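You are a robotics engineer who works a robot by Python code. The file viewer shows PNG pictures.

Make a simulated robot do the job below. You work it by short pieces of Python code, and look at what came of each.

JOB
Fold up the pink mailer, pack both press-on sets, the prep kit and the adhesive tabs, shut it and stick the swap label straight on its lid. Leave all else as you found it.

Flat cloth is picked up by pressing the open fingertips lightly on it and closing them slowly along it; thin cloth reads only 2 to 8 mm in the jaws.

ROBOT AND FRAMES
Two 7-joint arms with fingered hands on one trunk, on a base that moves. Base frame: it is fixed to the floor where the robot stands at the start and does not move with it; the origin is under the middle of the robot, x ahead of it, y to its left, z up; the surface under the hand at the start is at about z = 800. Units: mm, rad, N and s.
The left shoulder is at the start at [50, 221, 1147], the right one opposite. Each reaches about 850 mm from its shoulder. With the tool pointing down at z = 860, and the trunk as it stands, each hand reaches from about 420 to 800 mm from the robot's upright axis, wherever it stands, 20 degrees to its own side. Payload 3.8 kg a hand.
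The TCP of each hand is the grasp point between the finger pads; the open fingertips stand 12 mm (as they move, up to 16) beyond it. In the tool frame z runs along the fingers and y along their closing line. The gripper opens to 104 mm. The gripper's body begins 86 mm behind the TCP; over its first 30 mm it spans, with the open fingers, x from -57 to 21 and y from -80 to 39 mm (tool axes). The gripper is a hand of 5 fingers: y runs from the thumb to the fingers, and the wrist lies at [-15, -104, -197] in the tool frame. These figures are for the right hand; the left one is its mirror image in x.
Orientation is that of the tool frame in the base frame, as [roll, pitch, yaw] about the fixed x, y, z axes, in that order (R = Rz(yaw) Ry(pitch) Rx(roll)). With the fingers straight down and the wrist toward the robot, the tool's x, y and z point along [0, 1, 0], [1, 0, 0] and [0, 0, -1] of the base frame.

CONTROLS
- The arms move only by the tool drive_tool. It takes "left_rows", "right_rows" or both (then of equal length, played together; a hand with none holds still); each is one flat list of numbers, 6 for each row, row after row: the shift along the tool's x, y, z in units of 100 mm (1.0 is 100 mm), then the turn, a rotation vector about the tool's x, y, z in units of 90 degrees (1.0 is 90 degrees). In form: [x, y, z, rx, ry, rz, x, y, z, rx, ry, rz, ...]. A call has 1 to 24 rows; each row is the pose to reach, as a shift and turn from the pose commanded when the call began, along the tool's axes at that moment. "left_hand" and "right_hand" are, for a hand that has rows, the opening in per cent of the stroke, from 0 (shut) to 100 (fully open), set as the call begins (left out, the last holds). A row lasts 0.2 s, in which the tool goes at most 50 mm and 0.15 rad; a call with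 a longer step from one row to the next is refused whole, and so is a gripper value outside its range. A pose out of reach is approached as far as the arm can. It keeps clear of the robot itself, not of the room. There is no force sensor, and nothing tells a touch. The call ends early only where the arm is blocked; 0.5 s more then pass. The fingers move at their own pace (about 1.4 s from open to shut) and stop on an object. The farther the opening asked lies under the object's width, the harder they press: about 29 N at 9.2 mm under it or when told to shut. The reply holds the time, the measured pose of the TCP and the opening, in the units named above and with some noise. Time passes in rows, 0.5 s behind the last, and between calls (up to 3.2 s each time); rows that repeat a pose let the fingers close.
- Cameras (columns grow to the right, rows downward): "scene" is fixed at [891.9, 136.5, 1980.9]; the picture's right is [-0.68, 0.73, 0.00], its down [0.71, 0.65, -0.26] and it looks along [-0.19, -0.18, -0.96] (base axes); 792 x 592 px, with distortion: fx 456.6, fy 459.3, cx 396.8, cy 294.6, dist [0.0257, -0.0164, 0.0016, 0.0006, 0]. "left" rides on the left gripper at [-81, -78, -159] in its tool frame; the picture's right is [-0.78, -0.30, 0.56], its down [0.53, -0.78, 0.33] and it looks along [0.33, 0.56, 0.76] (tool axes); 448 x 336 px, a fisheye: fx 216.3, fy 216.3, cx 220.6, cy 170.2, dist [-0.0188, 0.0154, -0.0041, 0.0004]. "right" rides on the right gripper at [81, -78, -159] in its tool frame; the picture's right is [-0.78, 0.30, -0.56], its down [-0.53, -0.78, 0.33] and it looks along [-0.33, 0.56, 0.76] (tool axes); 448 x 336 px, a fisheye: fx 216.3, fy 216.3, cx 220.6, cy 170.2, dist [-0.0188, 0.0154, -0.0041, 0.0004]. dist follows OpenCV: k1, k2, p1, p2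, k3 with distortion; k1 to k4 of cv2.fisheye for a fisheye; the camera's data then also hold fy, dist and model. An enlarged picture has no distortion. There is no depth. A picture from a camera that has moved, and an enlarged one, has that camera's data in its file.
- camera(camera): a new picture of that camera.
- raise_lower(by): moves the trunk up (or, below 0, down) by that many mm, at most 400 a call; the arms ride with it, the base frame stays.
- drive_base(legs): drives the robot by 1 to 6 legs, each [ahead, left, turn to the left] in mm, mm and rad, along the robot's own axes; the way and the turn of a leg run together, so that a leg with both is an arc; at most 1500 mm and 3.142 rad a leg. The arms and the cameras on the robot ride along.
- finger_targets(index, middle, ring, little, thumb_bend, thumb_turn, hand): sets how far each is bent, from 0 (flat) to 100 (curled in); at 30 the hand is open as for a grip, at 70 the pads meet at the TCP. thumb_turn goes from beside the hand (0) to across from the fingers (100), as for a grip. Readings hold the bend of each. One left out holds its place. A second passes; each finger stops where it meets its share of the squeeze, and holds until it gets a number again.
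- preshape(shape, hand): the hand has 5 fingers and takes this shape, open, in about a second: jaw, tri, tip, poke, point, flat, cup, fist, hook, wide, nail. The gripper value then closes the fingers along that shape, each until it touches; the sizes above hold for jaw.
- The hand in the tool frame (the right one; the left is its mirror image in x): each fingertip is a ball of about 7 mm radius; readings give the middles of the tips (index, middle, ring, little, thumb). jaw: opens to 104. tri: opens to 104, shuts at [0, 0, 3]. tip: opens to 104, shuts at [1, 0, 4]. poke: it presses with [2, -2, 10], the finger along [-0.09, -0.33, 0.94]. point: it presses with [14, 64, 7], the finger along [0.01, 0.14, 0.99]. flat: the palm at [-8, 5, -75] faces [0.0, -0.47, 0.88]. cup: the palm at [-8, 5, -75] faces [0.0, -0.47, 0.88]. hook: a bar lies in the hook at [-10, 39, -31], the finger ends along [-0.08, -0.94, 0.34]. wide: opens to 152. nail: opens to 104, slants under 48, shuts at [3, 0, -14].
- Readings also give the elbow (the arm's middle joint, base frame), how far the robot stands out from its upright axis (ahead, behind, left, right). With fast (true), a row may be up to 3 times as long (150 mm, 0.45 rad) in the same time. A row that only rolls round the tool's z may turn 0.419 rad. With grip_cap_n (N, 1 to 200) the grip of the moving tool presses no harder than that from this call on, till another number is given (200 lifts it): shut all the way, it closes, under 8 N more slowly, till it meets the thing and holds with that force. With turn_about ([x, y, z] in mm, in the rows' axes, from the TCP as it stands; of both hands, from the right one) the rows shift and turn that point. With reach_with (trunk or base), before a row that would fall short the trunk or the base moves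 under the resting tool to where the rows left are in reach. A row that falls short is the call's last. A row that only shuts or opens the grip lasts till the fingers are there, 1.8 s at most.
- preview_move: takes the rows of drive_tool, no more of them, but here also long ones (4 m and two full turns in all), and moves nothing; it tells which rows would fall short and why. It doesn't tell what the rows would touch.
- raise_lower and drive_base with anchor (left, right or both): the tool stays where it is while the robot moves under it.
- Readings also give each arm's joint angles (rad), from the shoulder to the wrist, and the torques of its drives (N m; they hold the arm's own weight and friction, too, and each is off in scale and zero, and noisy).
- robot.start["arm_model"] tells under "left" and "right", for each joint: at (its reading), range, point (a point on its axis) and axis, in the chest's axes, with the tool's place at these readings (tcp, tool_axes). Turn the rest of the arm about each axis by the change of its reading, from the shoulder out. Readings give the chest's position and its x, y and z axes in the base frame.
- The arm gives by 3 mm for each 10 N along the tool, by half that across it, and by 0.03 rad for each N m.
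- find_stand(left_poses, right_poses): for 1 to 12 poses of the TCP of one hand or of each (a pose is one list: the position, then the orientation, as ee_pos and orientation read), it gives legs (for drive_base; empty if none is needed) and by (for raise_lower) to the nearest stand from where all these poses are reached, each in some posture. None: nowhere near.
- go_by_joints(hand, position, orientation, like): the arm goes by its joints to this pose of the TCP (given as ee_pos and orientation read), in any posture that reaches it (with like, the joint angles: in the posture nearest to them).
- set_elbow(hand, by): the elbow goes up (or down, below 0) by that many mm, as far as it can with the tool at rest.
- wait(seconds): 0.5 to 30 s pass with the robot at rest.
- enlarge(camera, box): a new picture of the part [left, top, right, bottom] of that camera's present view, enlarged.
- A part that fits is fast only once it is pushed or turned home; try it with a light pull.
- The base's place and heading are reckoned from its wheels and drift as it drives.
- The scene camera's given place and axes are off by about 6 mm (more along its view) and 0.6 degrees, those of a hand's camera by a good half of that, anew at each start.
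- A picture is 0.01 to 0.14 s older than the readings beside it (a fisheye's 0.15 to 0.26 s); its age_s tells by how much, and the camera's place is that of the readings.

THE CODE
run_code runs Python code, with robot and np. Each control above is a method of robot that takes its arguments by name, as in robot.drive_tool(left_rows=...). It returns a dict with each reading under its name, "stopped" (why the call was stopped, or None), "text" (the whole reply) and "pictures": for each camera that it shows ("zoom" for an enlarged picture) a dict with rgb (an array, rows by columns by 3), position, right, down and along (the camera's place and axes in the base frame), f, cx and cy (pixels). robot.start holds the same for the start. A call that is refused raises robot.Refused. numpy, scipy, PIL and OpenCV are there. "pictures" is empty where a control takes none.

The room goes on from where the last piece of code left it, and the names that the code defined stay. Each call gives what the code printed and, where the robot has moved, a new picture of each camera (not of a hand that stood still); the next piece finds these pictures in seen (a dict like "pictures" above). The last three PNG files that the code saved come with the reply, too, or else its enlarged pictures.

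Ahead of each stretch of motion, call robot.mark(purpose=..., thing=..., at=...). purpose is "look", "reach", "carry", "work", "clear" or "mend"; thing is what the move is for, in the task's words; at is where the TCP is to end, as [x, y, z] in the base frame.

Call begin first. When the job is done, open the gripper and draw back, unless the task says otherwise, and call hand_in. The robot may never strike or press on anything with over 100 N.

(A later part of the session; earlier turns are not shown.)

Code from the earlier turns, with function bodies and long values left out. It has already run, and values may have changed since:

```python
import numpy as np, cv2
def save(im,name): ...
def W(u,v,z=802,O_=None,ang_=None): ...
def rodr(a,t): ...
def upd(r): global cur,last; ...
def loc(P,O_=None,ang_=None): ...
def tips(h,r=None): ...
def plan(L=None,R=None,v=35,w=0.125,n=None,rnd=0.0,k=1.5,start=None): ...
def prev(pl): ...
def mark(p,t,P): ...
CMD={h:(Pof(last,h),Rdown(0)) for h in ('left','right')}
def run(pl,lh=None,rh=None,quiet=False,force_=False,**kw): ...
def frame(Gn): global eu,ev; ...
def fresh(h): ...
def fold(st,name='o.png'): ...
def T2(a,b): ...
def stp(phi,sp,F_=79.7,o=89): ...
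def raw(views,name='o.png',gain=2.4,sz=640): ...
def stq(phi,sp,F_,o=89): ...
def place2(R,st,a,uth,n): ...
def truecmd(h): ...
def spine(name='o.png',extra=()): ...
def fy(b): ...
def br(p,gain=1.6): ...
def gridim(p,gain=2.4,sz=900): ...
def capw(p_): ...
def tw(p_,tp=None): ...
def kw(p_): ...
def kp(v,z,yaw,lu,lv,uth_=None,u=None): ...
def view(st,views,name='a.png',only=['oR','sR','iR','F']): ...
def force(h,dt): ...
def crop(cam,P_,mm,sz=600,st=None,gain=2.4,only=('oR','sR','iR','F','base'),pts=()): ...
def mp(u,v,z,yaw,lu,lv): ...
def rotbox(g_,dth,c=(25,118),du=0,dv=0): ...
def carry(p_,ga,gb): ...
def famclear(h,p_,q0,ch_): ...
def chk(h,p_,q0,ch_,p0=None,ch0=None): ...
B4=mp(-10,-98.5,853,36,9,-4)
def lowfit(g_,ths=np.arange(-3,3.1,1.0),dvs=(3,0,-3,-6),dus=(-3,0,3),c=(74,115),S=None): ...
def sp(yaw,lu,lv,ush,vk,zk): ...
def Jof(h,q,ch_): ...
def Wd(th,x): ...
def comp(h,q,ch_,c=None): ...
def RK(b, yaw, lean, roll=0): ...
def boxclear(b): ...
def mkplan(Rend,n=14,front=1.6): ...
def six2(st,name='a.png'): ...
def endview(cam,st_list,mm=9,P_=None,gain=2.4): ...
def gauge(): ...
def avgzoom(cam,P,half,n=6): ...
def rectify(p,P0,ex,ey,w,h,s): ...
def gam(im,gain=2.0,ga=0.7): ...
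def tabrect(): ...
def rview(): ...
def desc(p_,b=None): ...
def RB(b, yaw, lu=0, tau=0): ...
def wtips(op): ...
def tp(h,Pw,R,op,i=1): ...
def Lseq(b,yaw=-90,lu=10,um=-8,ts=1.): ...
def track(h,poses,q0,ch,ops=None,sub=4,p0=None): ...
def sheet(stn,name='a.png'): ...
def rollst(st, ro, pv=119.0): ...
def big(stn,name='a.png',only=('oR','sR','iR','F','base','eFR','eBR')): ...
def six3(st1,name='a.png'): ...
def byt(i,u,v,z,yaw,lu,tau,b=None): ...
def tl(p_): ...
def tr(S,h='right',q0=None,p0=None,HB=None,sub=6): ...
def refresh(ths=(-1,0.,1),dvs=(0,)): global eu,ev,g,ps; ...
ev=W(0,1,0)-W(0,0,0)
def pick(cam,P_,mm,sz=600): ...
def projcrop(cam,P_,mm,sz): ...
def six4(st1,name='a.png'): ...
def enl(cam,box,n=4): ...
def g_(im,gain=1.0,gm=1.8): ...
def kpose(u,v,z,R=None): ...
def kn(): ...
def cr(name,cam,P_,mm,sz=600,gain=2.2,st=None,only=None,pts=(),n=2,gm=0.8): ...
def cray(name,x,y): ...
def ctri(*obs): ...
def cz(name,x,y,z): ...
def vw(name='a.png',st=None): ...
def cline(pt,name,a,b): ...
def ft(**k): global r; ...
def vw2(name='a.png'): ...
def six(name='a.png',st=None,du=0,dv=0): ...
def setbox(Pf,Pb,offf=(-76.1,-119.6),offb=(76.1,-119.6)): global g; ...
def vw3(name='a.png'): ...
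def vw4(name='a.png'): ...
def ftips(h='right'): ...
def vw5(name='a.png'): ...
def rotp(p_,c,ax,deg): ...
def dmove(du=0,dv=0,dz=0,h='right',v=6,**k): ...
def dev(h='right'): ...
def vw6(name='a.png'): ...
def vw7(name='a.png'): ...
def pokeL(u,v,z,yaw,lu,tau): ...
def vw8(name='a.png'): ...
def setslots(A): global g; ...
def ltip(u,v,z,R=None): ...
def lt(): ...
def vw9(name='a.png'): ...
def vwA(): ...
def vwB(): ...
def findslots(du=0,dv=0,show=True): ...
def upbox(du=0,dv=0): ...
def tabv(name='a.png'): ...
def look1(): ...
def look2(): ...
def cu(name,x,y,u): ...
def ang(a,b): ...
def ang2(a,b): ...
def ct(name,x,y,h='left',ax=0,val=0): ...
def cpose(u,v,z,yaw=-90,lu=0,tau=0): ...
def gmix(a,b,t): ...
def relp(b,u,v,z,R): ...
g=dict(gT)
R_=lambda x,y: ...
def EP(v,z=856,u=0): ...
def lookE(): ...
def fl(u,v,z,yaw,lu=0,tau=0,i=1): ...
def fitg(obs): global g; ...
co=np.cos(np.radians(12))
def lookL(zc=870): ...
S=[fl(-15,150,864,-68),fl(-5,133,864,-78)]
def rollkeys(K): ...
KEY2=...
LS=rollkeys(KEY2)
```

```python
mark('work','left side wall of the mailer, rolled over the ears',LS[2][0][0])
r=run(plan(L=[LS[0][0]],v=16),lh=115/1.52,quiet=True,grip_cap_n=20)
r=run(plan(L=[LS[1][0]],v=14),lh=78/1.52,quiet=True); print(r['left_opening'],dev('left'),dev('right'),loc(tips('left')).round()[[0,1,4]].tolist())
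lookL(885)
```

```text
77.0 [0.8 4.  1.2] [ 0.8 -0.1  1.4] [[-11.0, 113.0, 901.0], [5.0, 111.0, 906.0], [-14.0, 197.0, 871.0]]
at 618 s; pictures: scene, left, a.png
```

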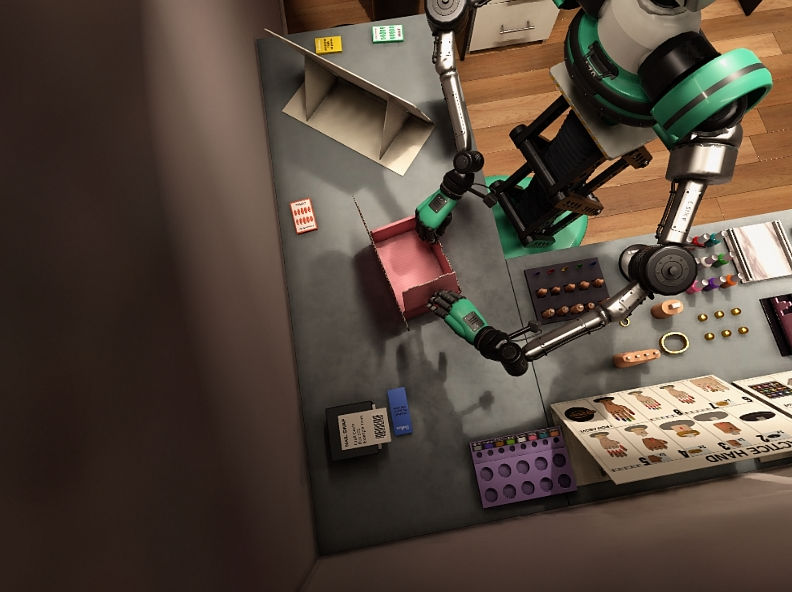

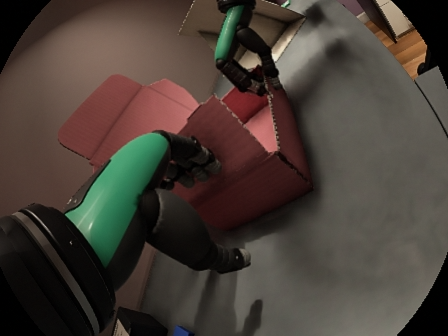

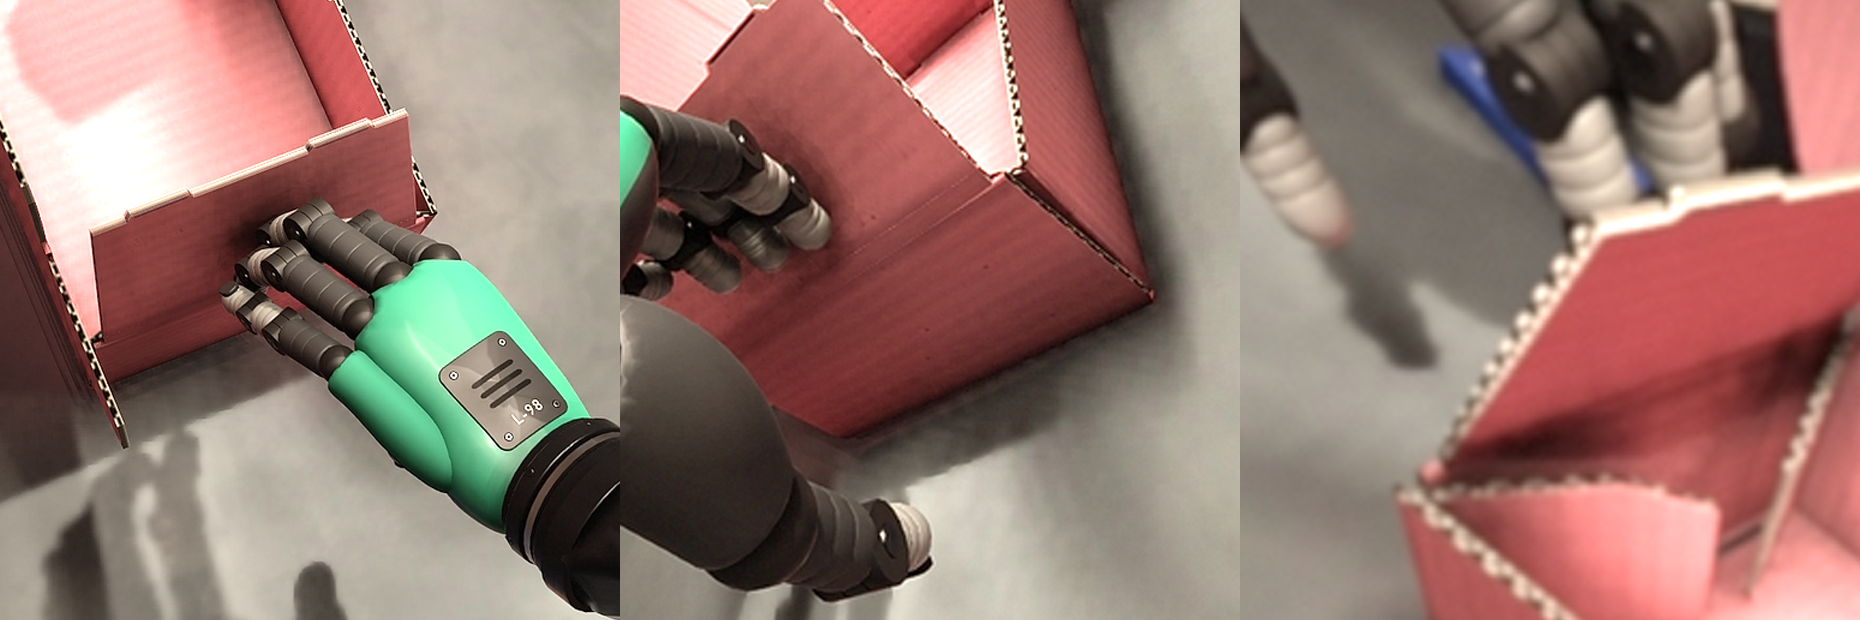

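```python
gprev=dict(g)
fitg([((-79.5,116),cz('s3',436,213,876)),((74.5,118.5),cz('s3',92,344,877)),((-79.5,40),cz('s3',352,22,876))][:2])
print('F line check',loc(cz('s3',352,22,876)).round(1), loc(tips('left')).round()[[0,1,4]].tolist())
KEY2=[(88,903,62,21,-84,15,4),(70,890,49,21,-87,14,6)]
LS=rollkeys(KEY2); print(tr([x[0] for x in LS],'left'))
r=run(plan(L=[LS[0][0]],v=10),lh=62/1.52,quiet=True)
r=run(plan(L=[LS[1][0]],v=10),lh=50/1.52,quiet=True); print(r['left_opening'],dev('left'),dev('right'),loc(tips('left')).round()[[0,1,4]].tolist())
lookL(875)
```

```text
dth -5.66 moved [-0.1 -9. ] res [1.6 1.6]
F line check [-80.   23.9 876. ] [[-23.0, 121.0, 901.0], [-6.0, 120.0, 906.0], [-34.0, 204.0, 871.0]]
(['e0 m0.49 c220', 'e0 m0.51 c241'], array([ 1.13,  0.57, -1.21,  0.57,  2.35, -1.38, -2.07]), array([ 371.,  240., 1131.]))
49.6 [0.2 0.8 1.5] [ 0.3 -1.4  2.1] [[-10.0, 70.0, 888.0], [6.0, 70.0, 892.0], [-2.0, 130.0, 867.0]]
at 621 s; pictures: scene, left, a.png
```

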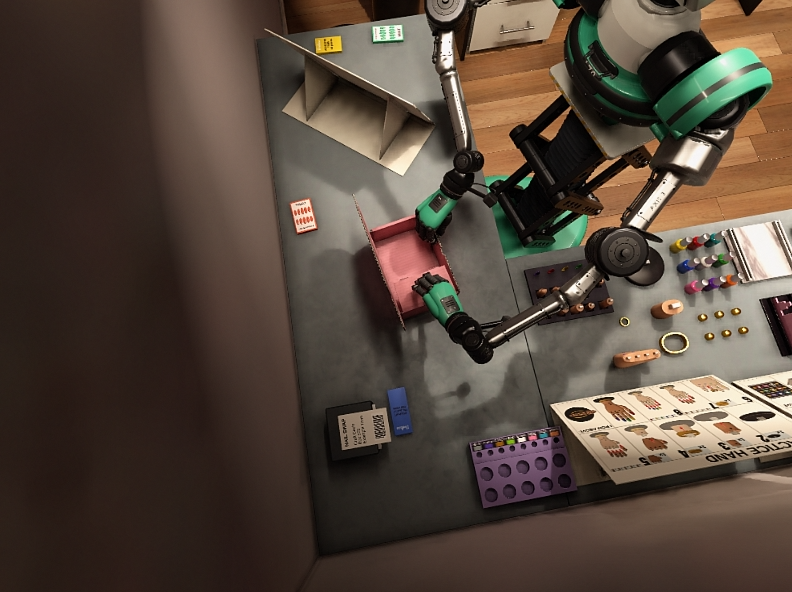

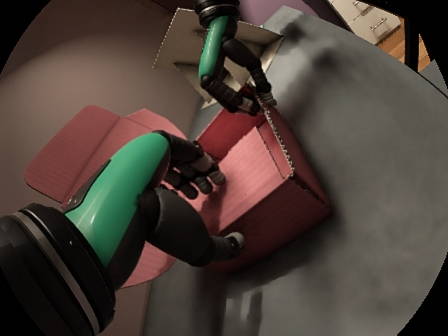

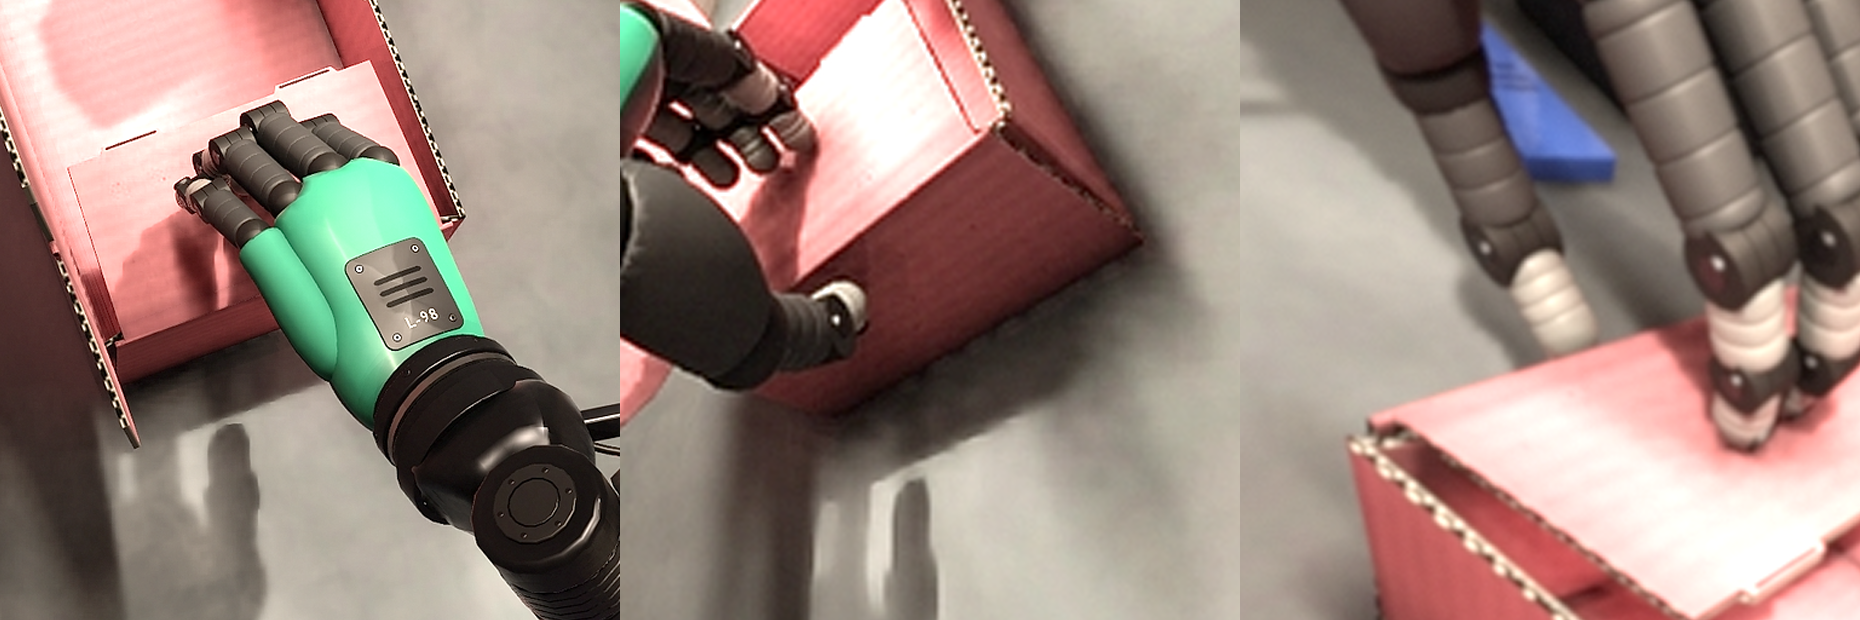

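```python
fitg([((-74.5,118.5),cz('s3',455,226,877)),((74.5,118.5),cz('s3',106,346,877))])
print(loc(tips('left')).round()[[0,1,4]].tolist())
KEY2=[(71,872,44,15,-88,13,8),(77,857,37,8,-89,11,10),(85,847,29,4,-90,9,10)]
LS=rollkeys(KEY2); print(tr([x[0] for x in LS],'left'))
for p_,op in LS:
    r=run(plan(L=[p_],v=9),lh=op/1.52,quiet=True); print(r['left_opening'],dev('left'),dev('right'),loc(tips('left')).round()[[0,1,4]].tolist())
lookL(855)
```

```text
dth -1.03 moved [ 5.5 -2. ] res [3.4 3.4]
[[-16.0, 72.0, 888.0], [-1.0, 72.0, 892.0], [-9.0, 132.0, 867.0]]
(['e0 m0.48 c262', 'e0 m0.55 c281', 'e0 m0.51 c291'], array([ 1.2 ,  0.49, -1.35,  0.55,  2.12, -1.28, -1.94]), array([ 378.,  212., 1141.]))
45.0 [0.3 0.  3.7] [ 0.7 -1.4  2.1] [[-8.0, 68.0, 873.0], [8.0, 71.0, 876.0], [-1.0, 129.0, 859.0]]
37.9 [-0.8  1.1  1.2] [ 1.7 -0.5  0.9] [[-8.0, 76.0, 855.0], [9.0, 78.0, 859.0], [-1.0, 127.0, 852.0]]
30.9 [0.3 0.7 1.7] [ 1.6 -0.4  1. ] [[-7.0, 84.0, 846.0], [11.0, 85.0, 849.0], [-1.0, 128.0, 846.0]]
at 625 s; pictures: scene, left, a.png
```

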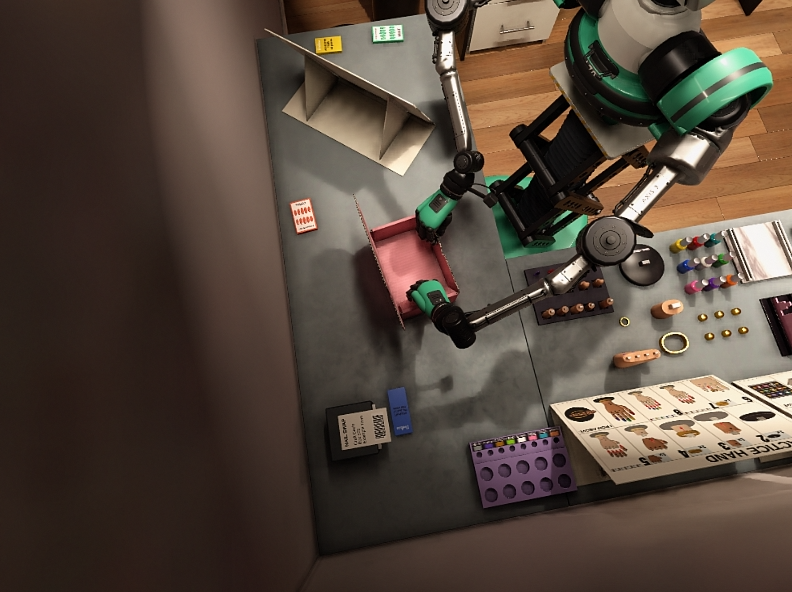

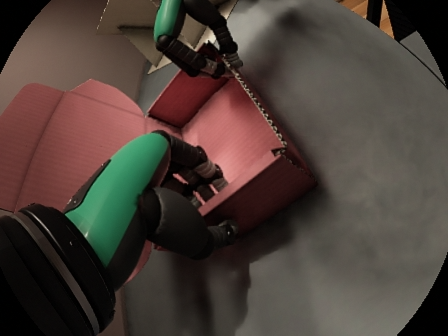

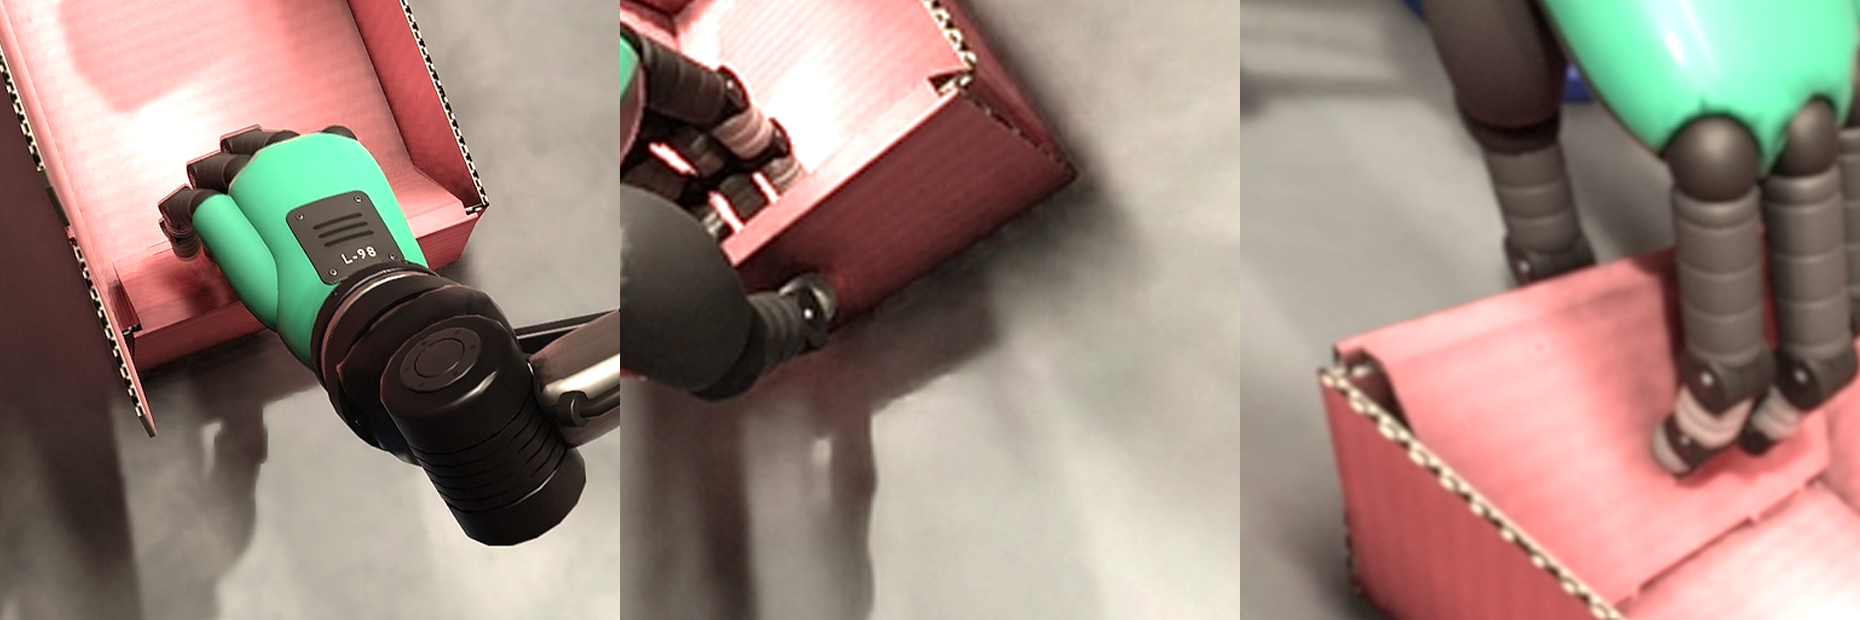

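```python
KEY2=[(92,843,22,2,-90,8,10),(99,841,15,0,-90,7,10)]
LS=rollkeys(KEY2)
for p_,op in LS:
    r=run(plan(L=[p_],v=6),lh=op/1.52,quiet=True); print(r['left_opening'],dev('left'),dev('right'),loc(tips('left')).round()[[0,1,4]].tolist())
def lookT():
    a=cr('r4','right',W(35,108,810),38,sz=620,gain=2.0,n=4)
    b=cr('l4','left',W(-72,115,876),14,sz=620,gain=3,n=3)
    c=cr('r5','right',W(-72,115,876),14,sz=620,gain=2.0,n=3)
    return np.hstack([a,b,c])
B0=lookT(); save(B0,'a.png')
```

```text
20.5 [-0.7  2.3 -0.3] [ 1.3 -0.3  0.8] [[-7.0, 97.0, 840.0], [9.0, 97.0, 844.0], [-1.0, 126.0, 843.0]]
17.9 [0.8 0.2 1.2] [ 1.3 -0.3  0.8] [[-6.0, 100.0, 841.0], [11.0, 100.0, 844.0], [0.0, 127.0, 842.0]]
at 627 s; pictures: scene, left, a.png
```

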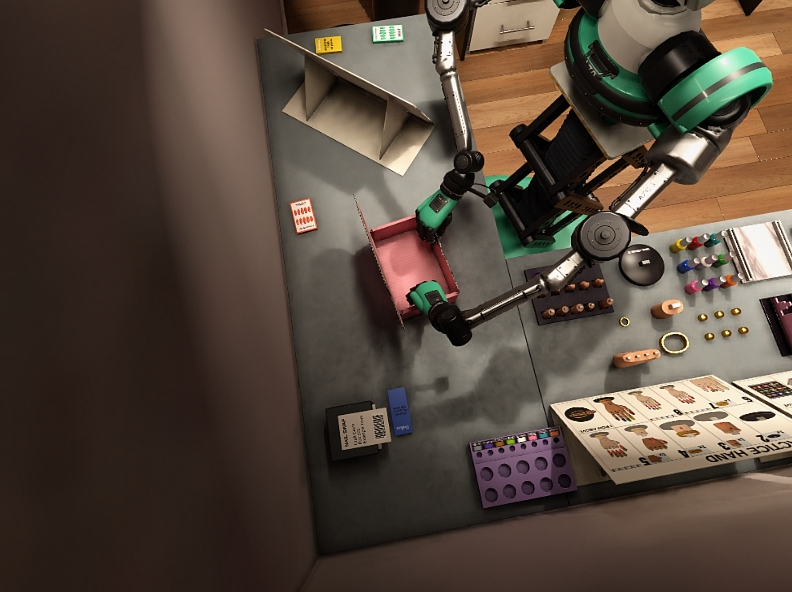

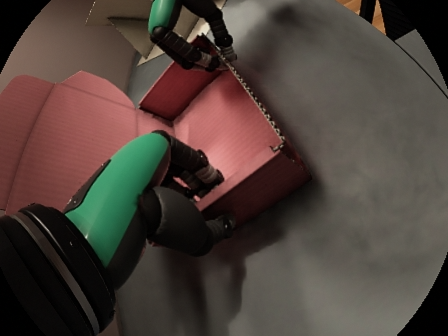

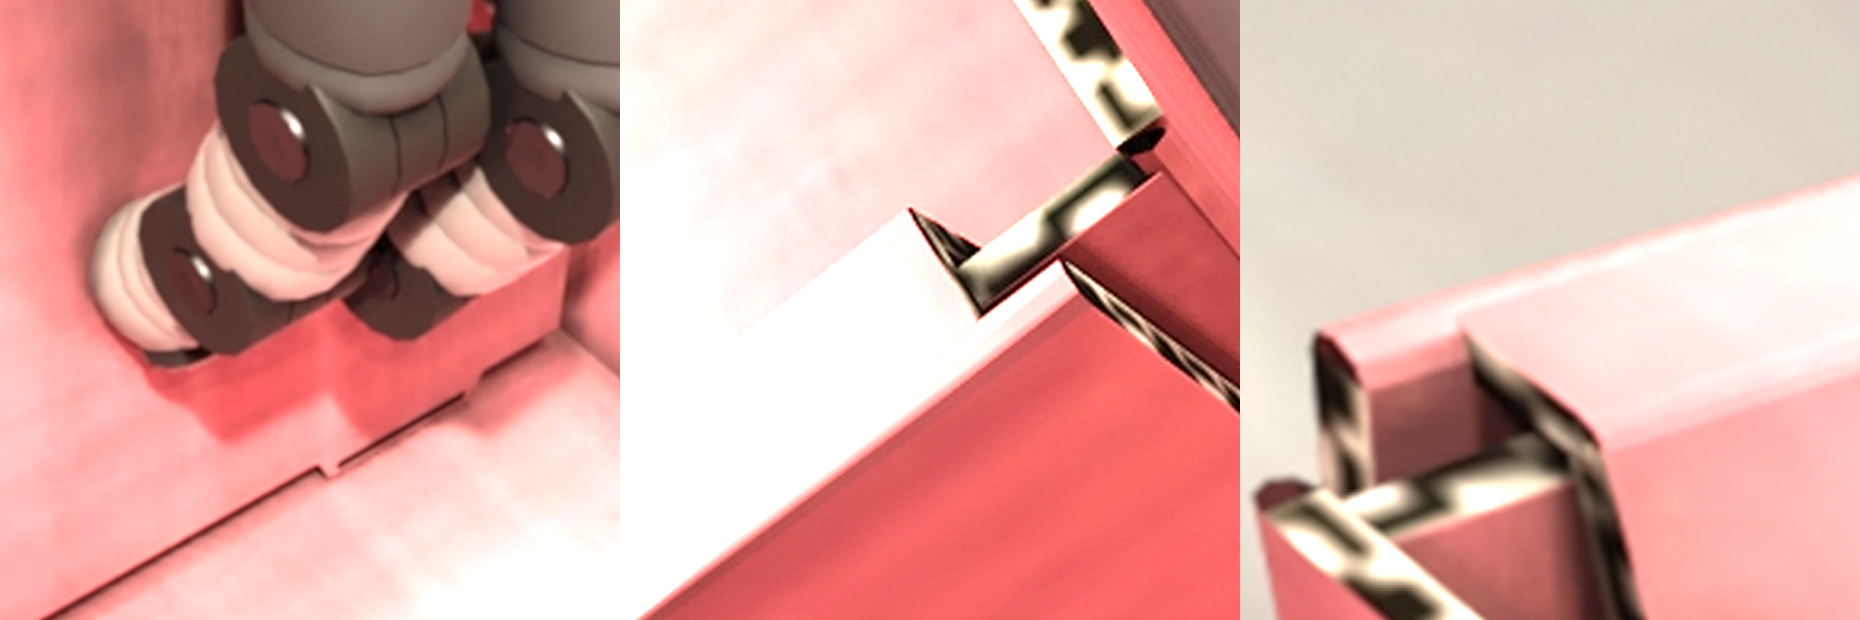

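```python
LS=rollkeys([(103.5,841,9,0,-90,7,10)])
r=run(plan(L=[LS[0][0]],v=2),lh=8/1.52,quiet=True); print(r['left_opening'],dev('left'),dev('right'),loc(tips('left')).round()[[0,1,4]].tolist())
B1=lookT(); save(np.vstack([B0,B1]),'a.png')
```

```text
16.6 [-0.  -1.2  2.5] [ 1.2 -0.2  0.8] [[-7.0, 100.0, 842.0], [10.0, 101.0, 845.0], [-1.0, 127.0, 843.0]]
at 629 s; pictures: scene, a.png
```

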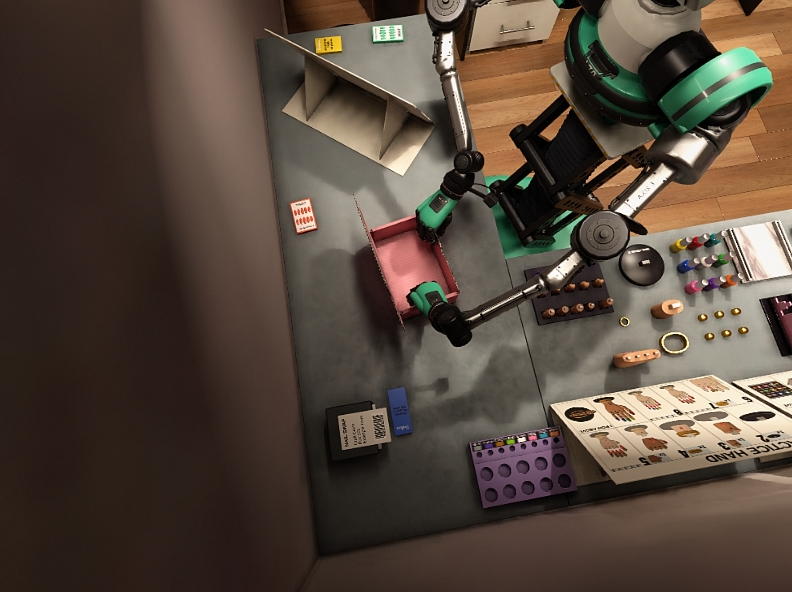

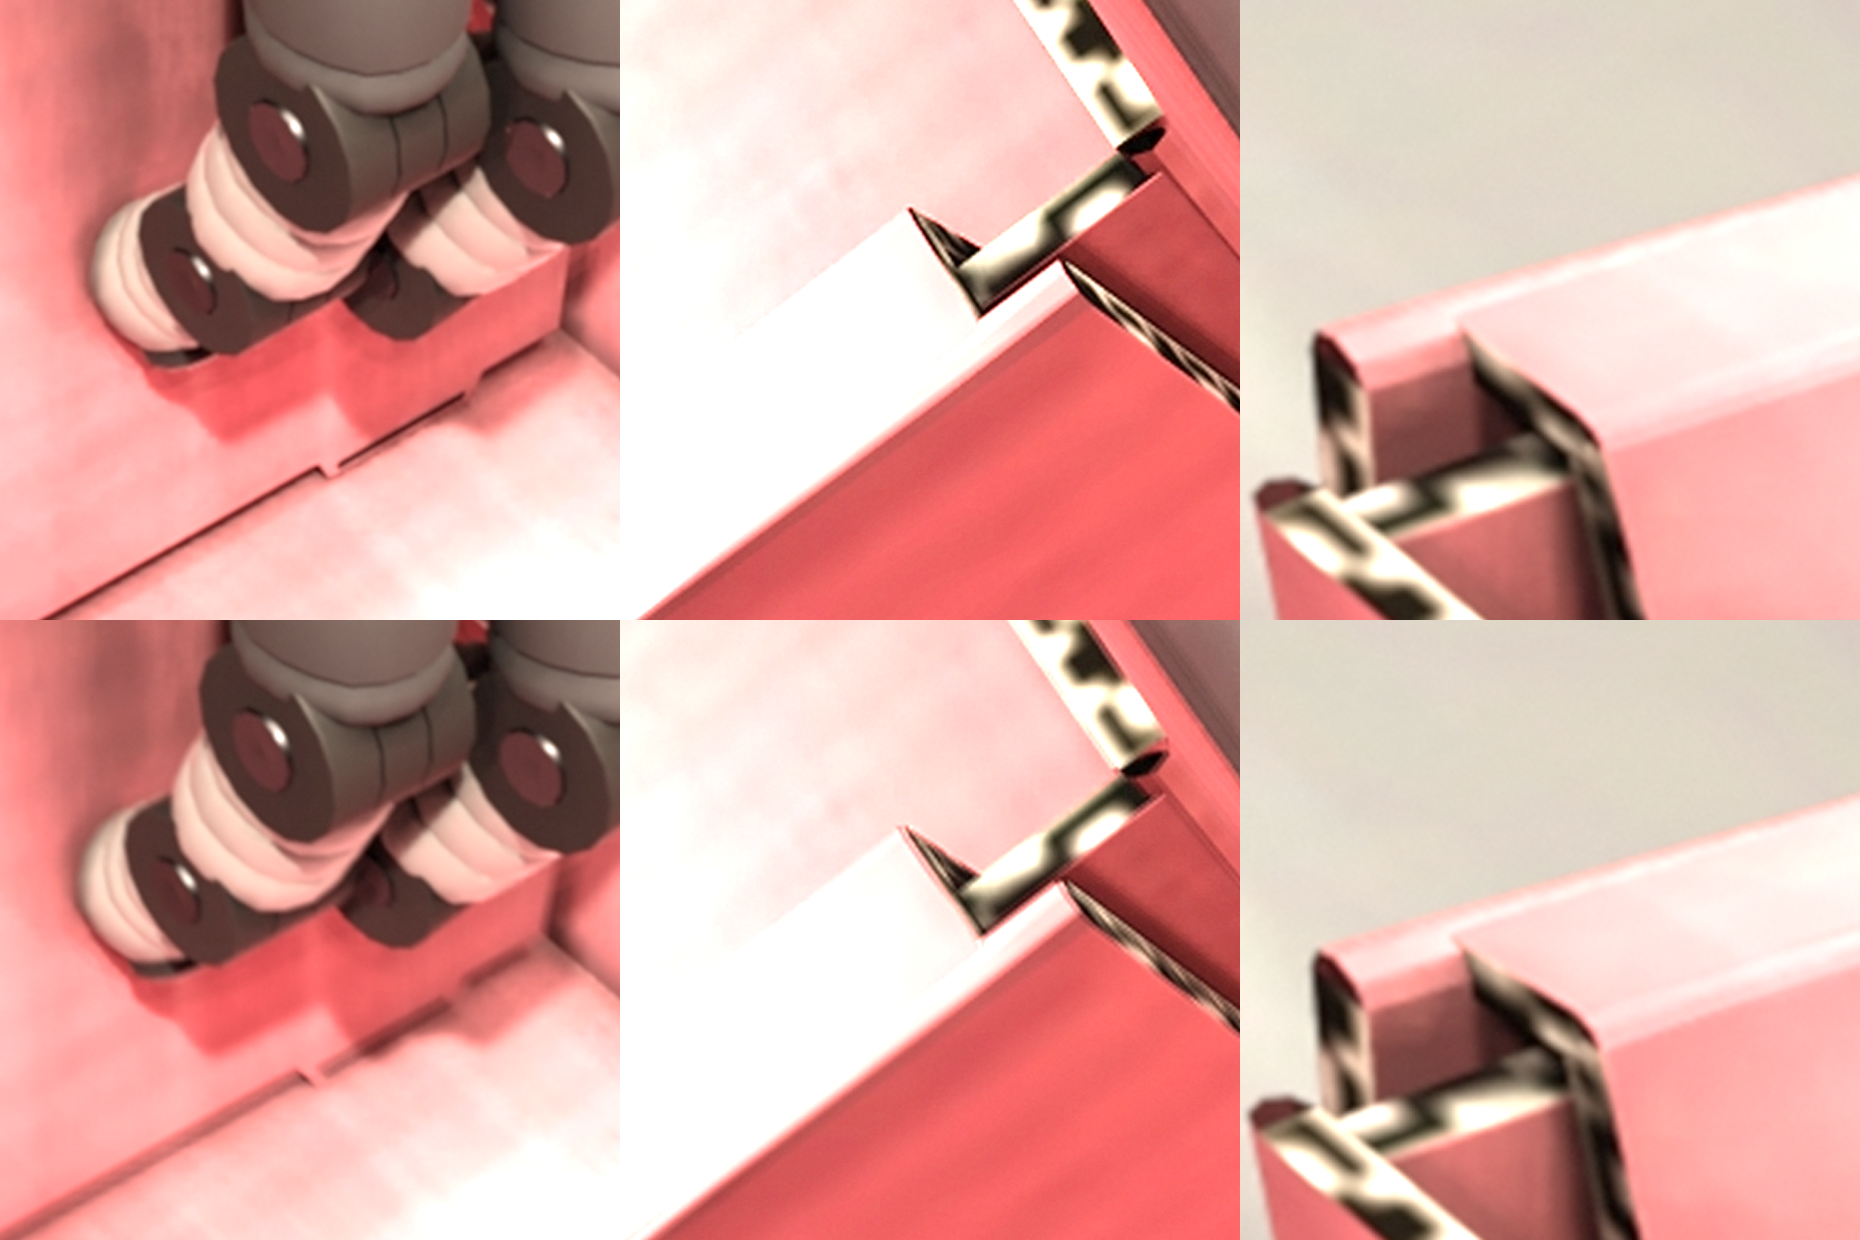

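```python
P,R=CMD['left']
r=run(plan(L=[(P+[0,0,3],R)],v=1.2),lh=0,quiet=True,grip_cap_n=40); print(r['left_opening'],dev('left'),dev('right'),loc(tips('left')).round()[[0,1,2,4]].tolist())
B2=lookT(); save(np.vstack([B1,B2]),'a.png')
```

```text
9.3 [ 0.5  1.  -0.4] [-0.7 -0.   2.1] [[-7.0, 106.0, 842.0], [9.0, 107.0, 844.0], [26.0, 107.0, 850.0], [0.0, 126.0, 845.0]]
at 630 s; pictures: scene, left, a.png
```

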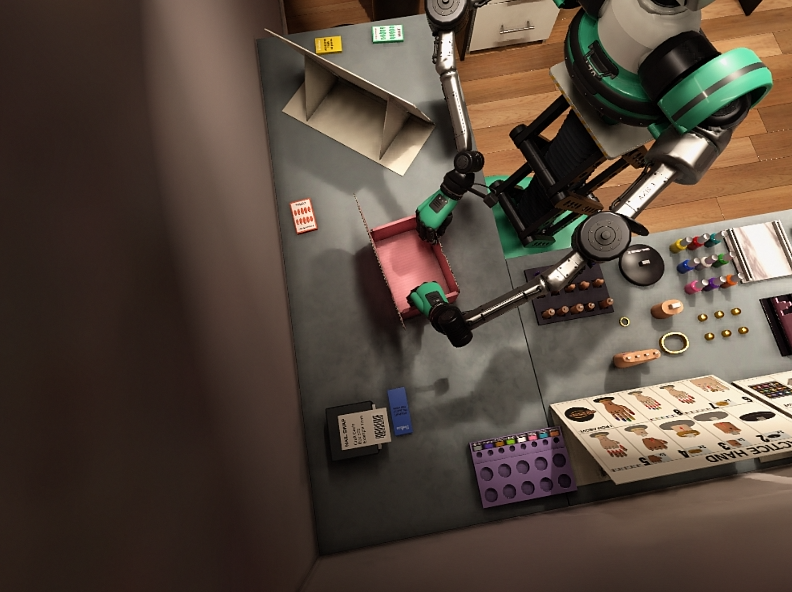

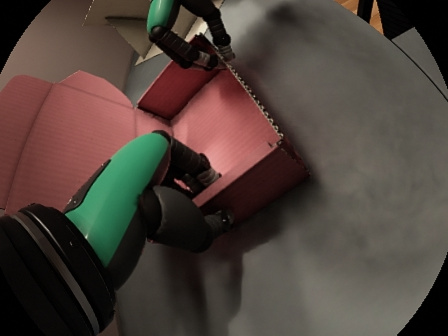

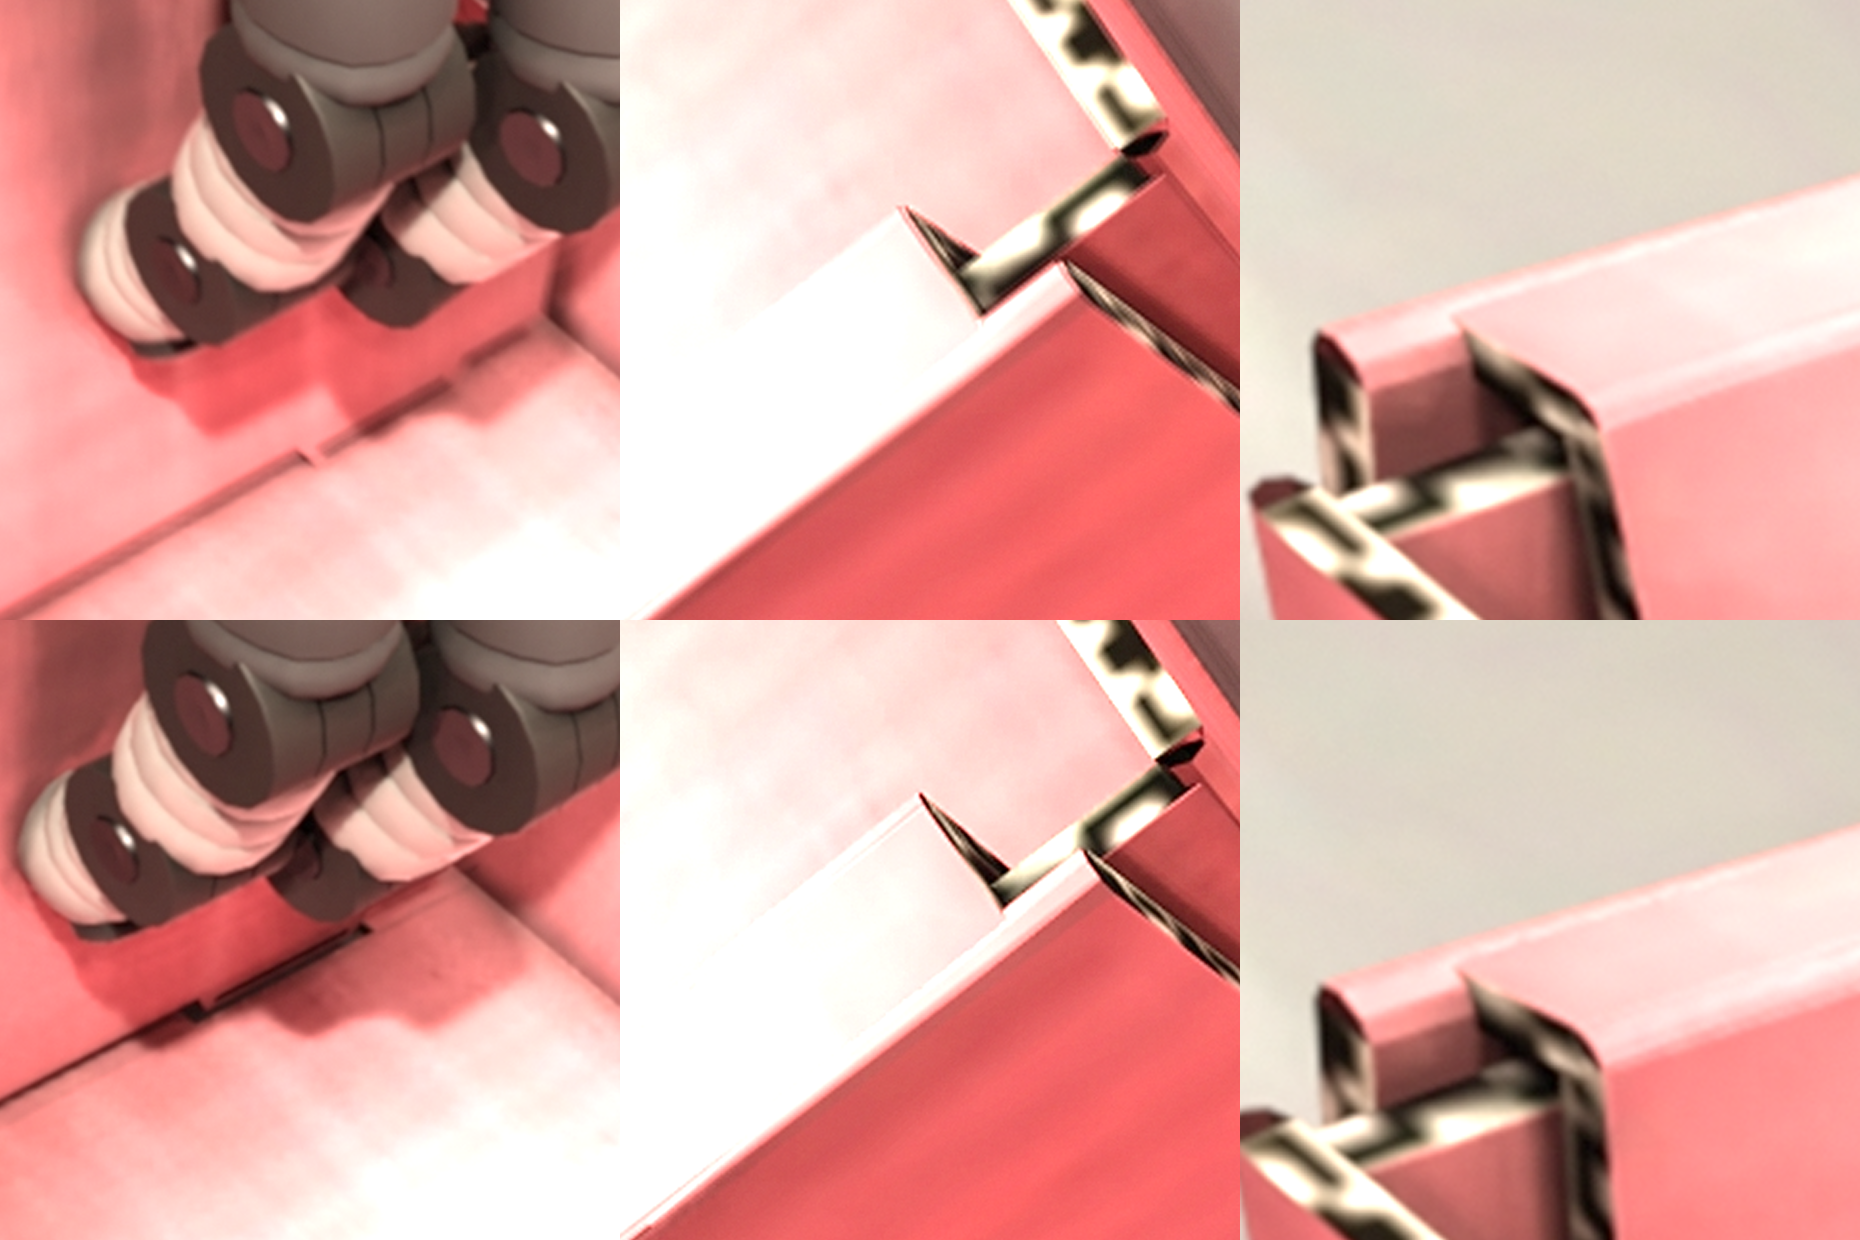

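```python
def sL(p1,p2,name='r5'):
    a,b=cu(name,*p1,-71.5),cu(name,*p2,-71.5); d=b-a; print('spine',a.round(1),b.round(1),np.degrees(np.arctan2(-d[1],d[2])).round(1),np.linalg.norm(d).round(1))
sL((220,345),(352,415))
P,R=CMD['left']
r=run(plan(L=[(P+[0,0,-12],R)],v=3),lh=0,quiet=True,grip_cap_n=12); print(r['left_opening'],dev('left'),dev('right'),loc(tips('left')).round()[[0,1,2,4]].tolist())
B3=lookT(); save(np.vstack([B2,B3]),'a.png')
```

```text
spine [-71.5 120.3 870.4] [-71.5 113.7 872.3] 73.6 6.9
11.7 [ 0.1 -0.   6.2] [-0.9 -0.2  2.1] [[-7.0, 106.0, 837.0], [10.0, 106.0, 840.0], [25.0, 106.0, 845.0], [-0.0, 126.0, 839.0]]
at 631 s; pictures: scene, left, a.png
```

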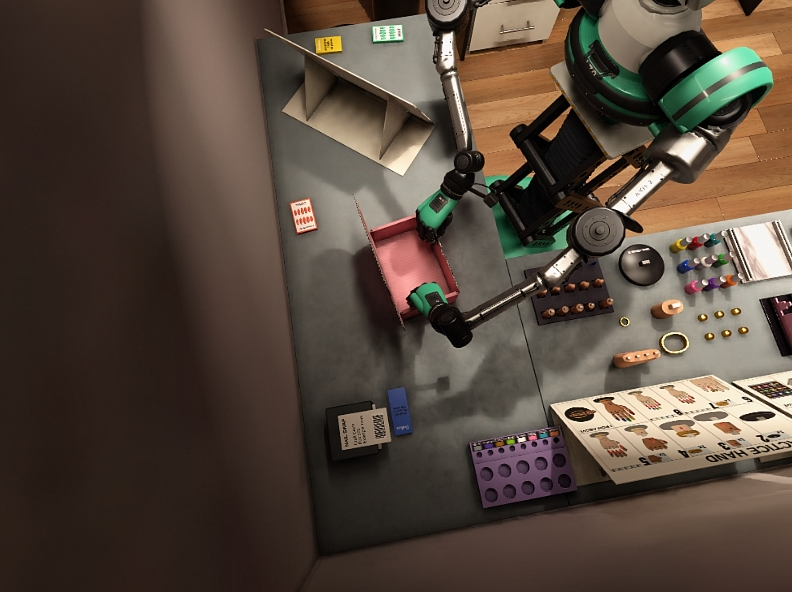

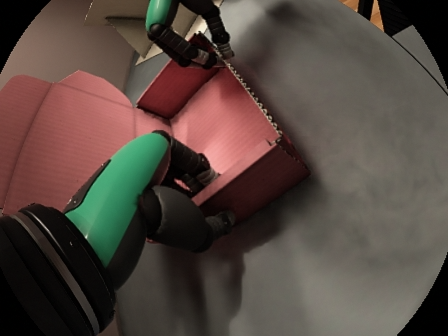

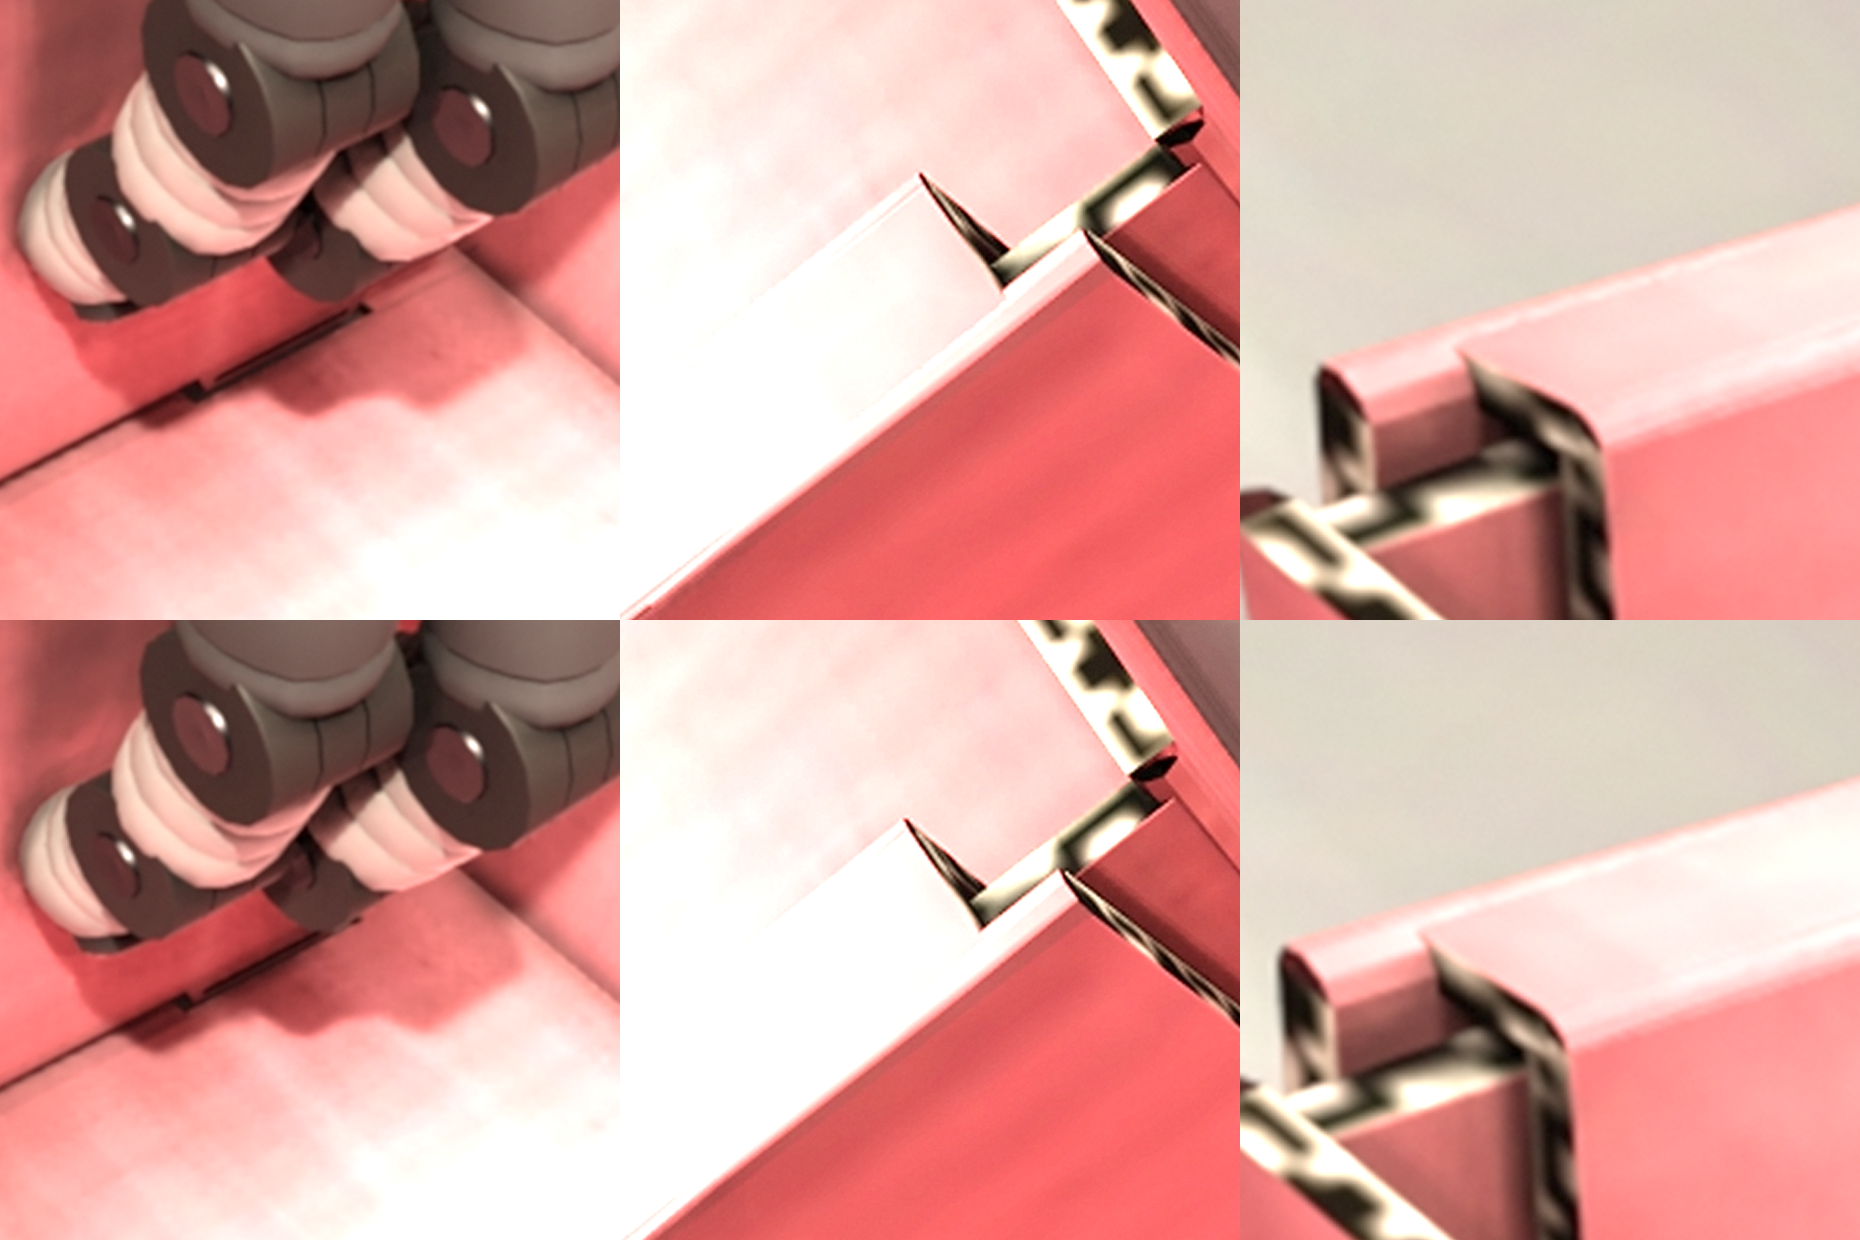

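```python
sL((182,315),(325,415))
P,R=CMD['left']
r=run(plan(L=[(P+[0,0,-15],R)],v=3),lh=0,quiet=True,grip_cap_n=20); print(r['stopped'],r['left_opening'],dev('left'),dev('right'),loc(tips('left')).round()[[0,1,2,4]].tolist())
B4=lookT(); save(np.vstack([B3,B4]),'a.png')
```

```text
spine [-71.5 122.2 870.3] [-71.5 115.  871.3] 81.7 7.3
Traceback (most recent call last):
  File "code577", line 3, in <module>
    r=run(plan(L=[(P+[0,0,-15],R)],v=3),lh=0,quiet=True,grip_cap_n=20); print(r['stopped'],r['left_opening'],dev('left'),dev('right'),loc(tips('left')).round()[[0,1,2,4]].tolist())
  File "code106", line 10, in run
    if e*300>3: raise RuntimeError('IK fails for %s by %.0f at %s'%(h,e*300,loc(P).round()))
                ^^^^^^^^^^^^^^^^^^^^^^^^^^^^^^^^^^^^^^^^^^^^^^^^^^^^^^^^^^^^^^^^^^^^^^^^^^^^
RuntimeError: IK fails for left by 3 at [ -1. 116. 820.]
at 631 s; pictures: none, as the robot has not moved
```

```python
P,R=CMD['left']; R2=rodr(ev,-np.radians(4))@R
print(tr([(P+[0,0,-15],R2)],'left'))
r=run(plan(L=[(P+[0,0,-15],R2)],v=3),lh=0,quiet=True,grip_cap_n=20); print(r['stopped'],r['left_opening'],dev('left'),dev('right'),loc(tips('left')).round()[[0,1,2,4]].tolist())
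B4=lookT(); save(np.vstack([B3,B4]),'a.png')
```

```text
(['e0 m0.53 c283'], array([ 1.18,  0.5 , -1.4 ,  0.57,  2.12, -1.18, -1.96]), array([ 375.,  216., 1134.]))
None 11.6 [ 2.5 -0.2 14.1] [-0.6 -1.6  2. ] [[-4.0, 107.0, 831.0], [12.0, 106.0, 834.0], [27.0, 106.0, 840.0], [1.0, 124.0, 833.0]]
at 633 s; pictures: scene, left, a.png
```

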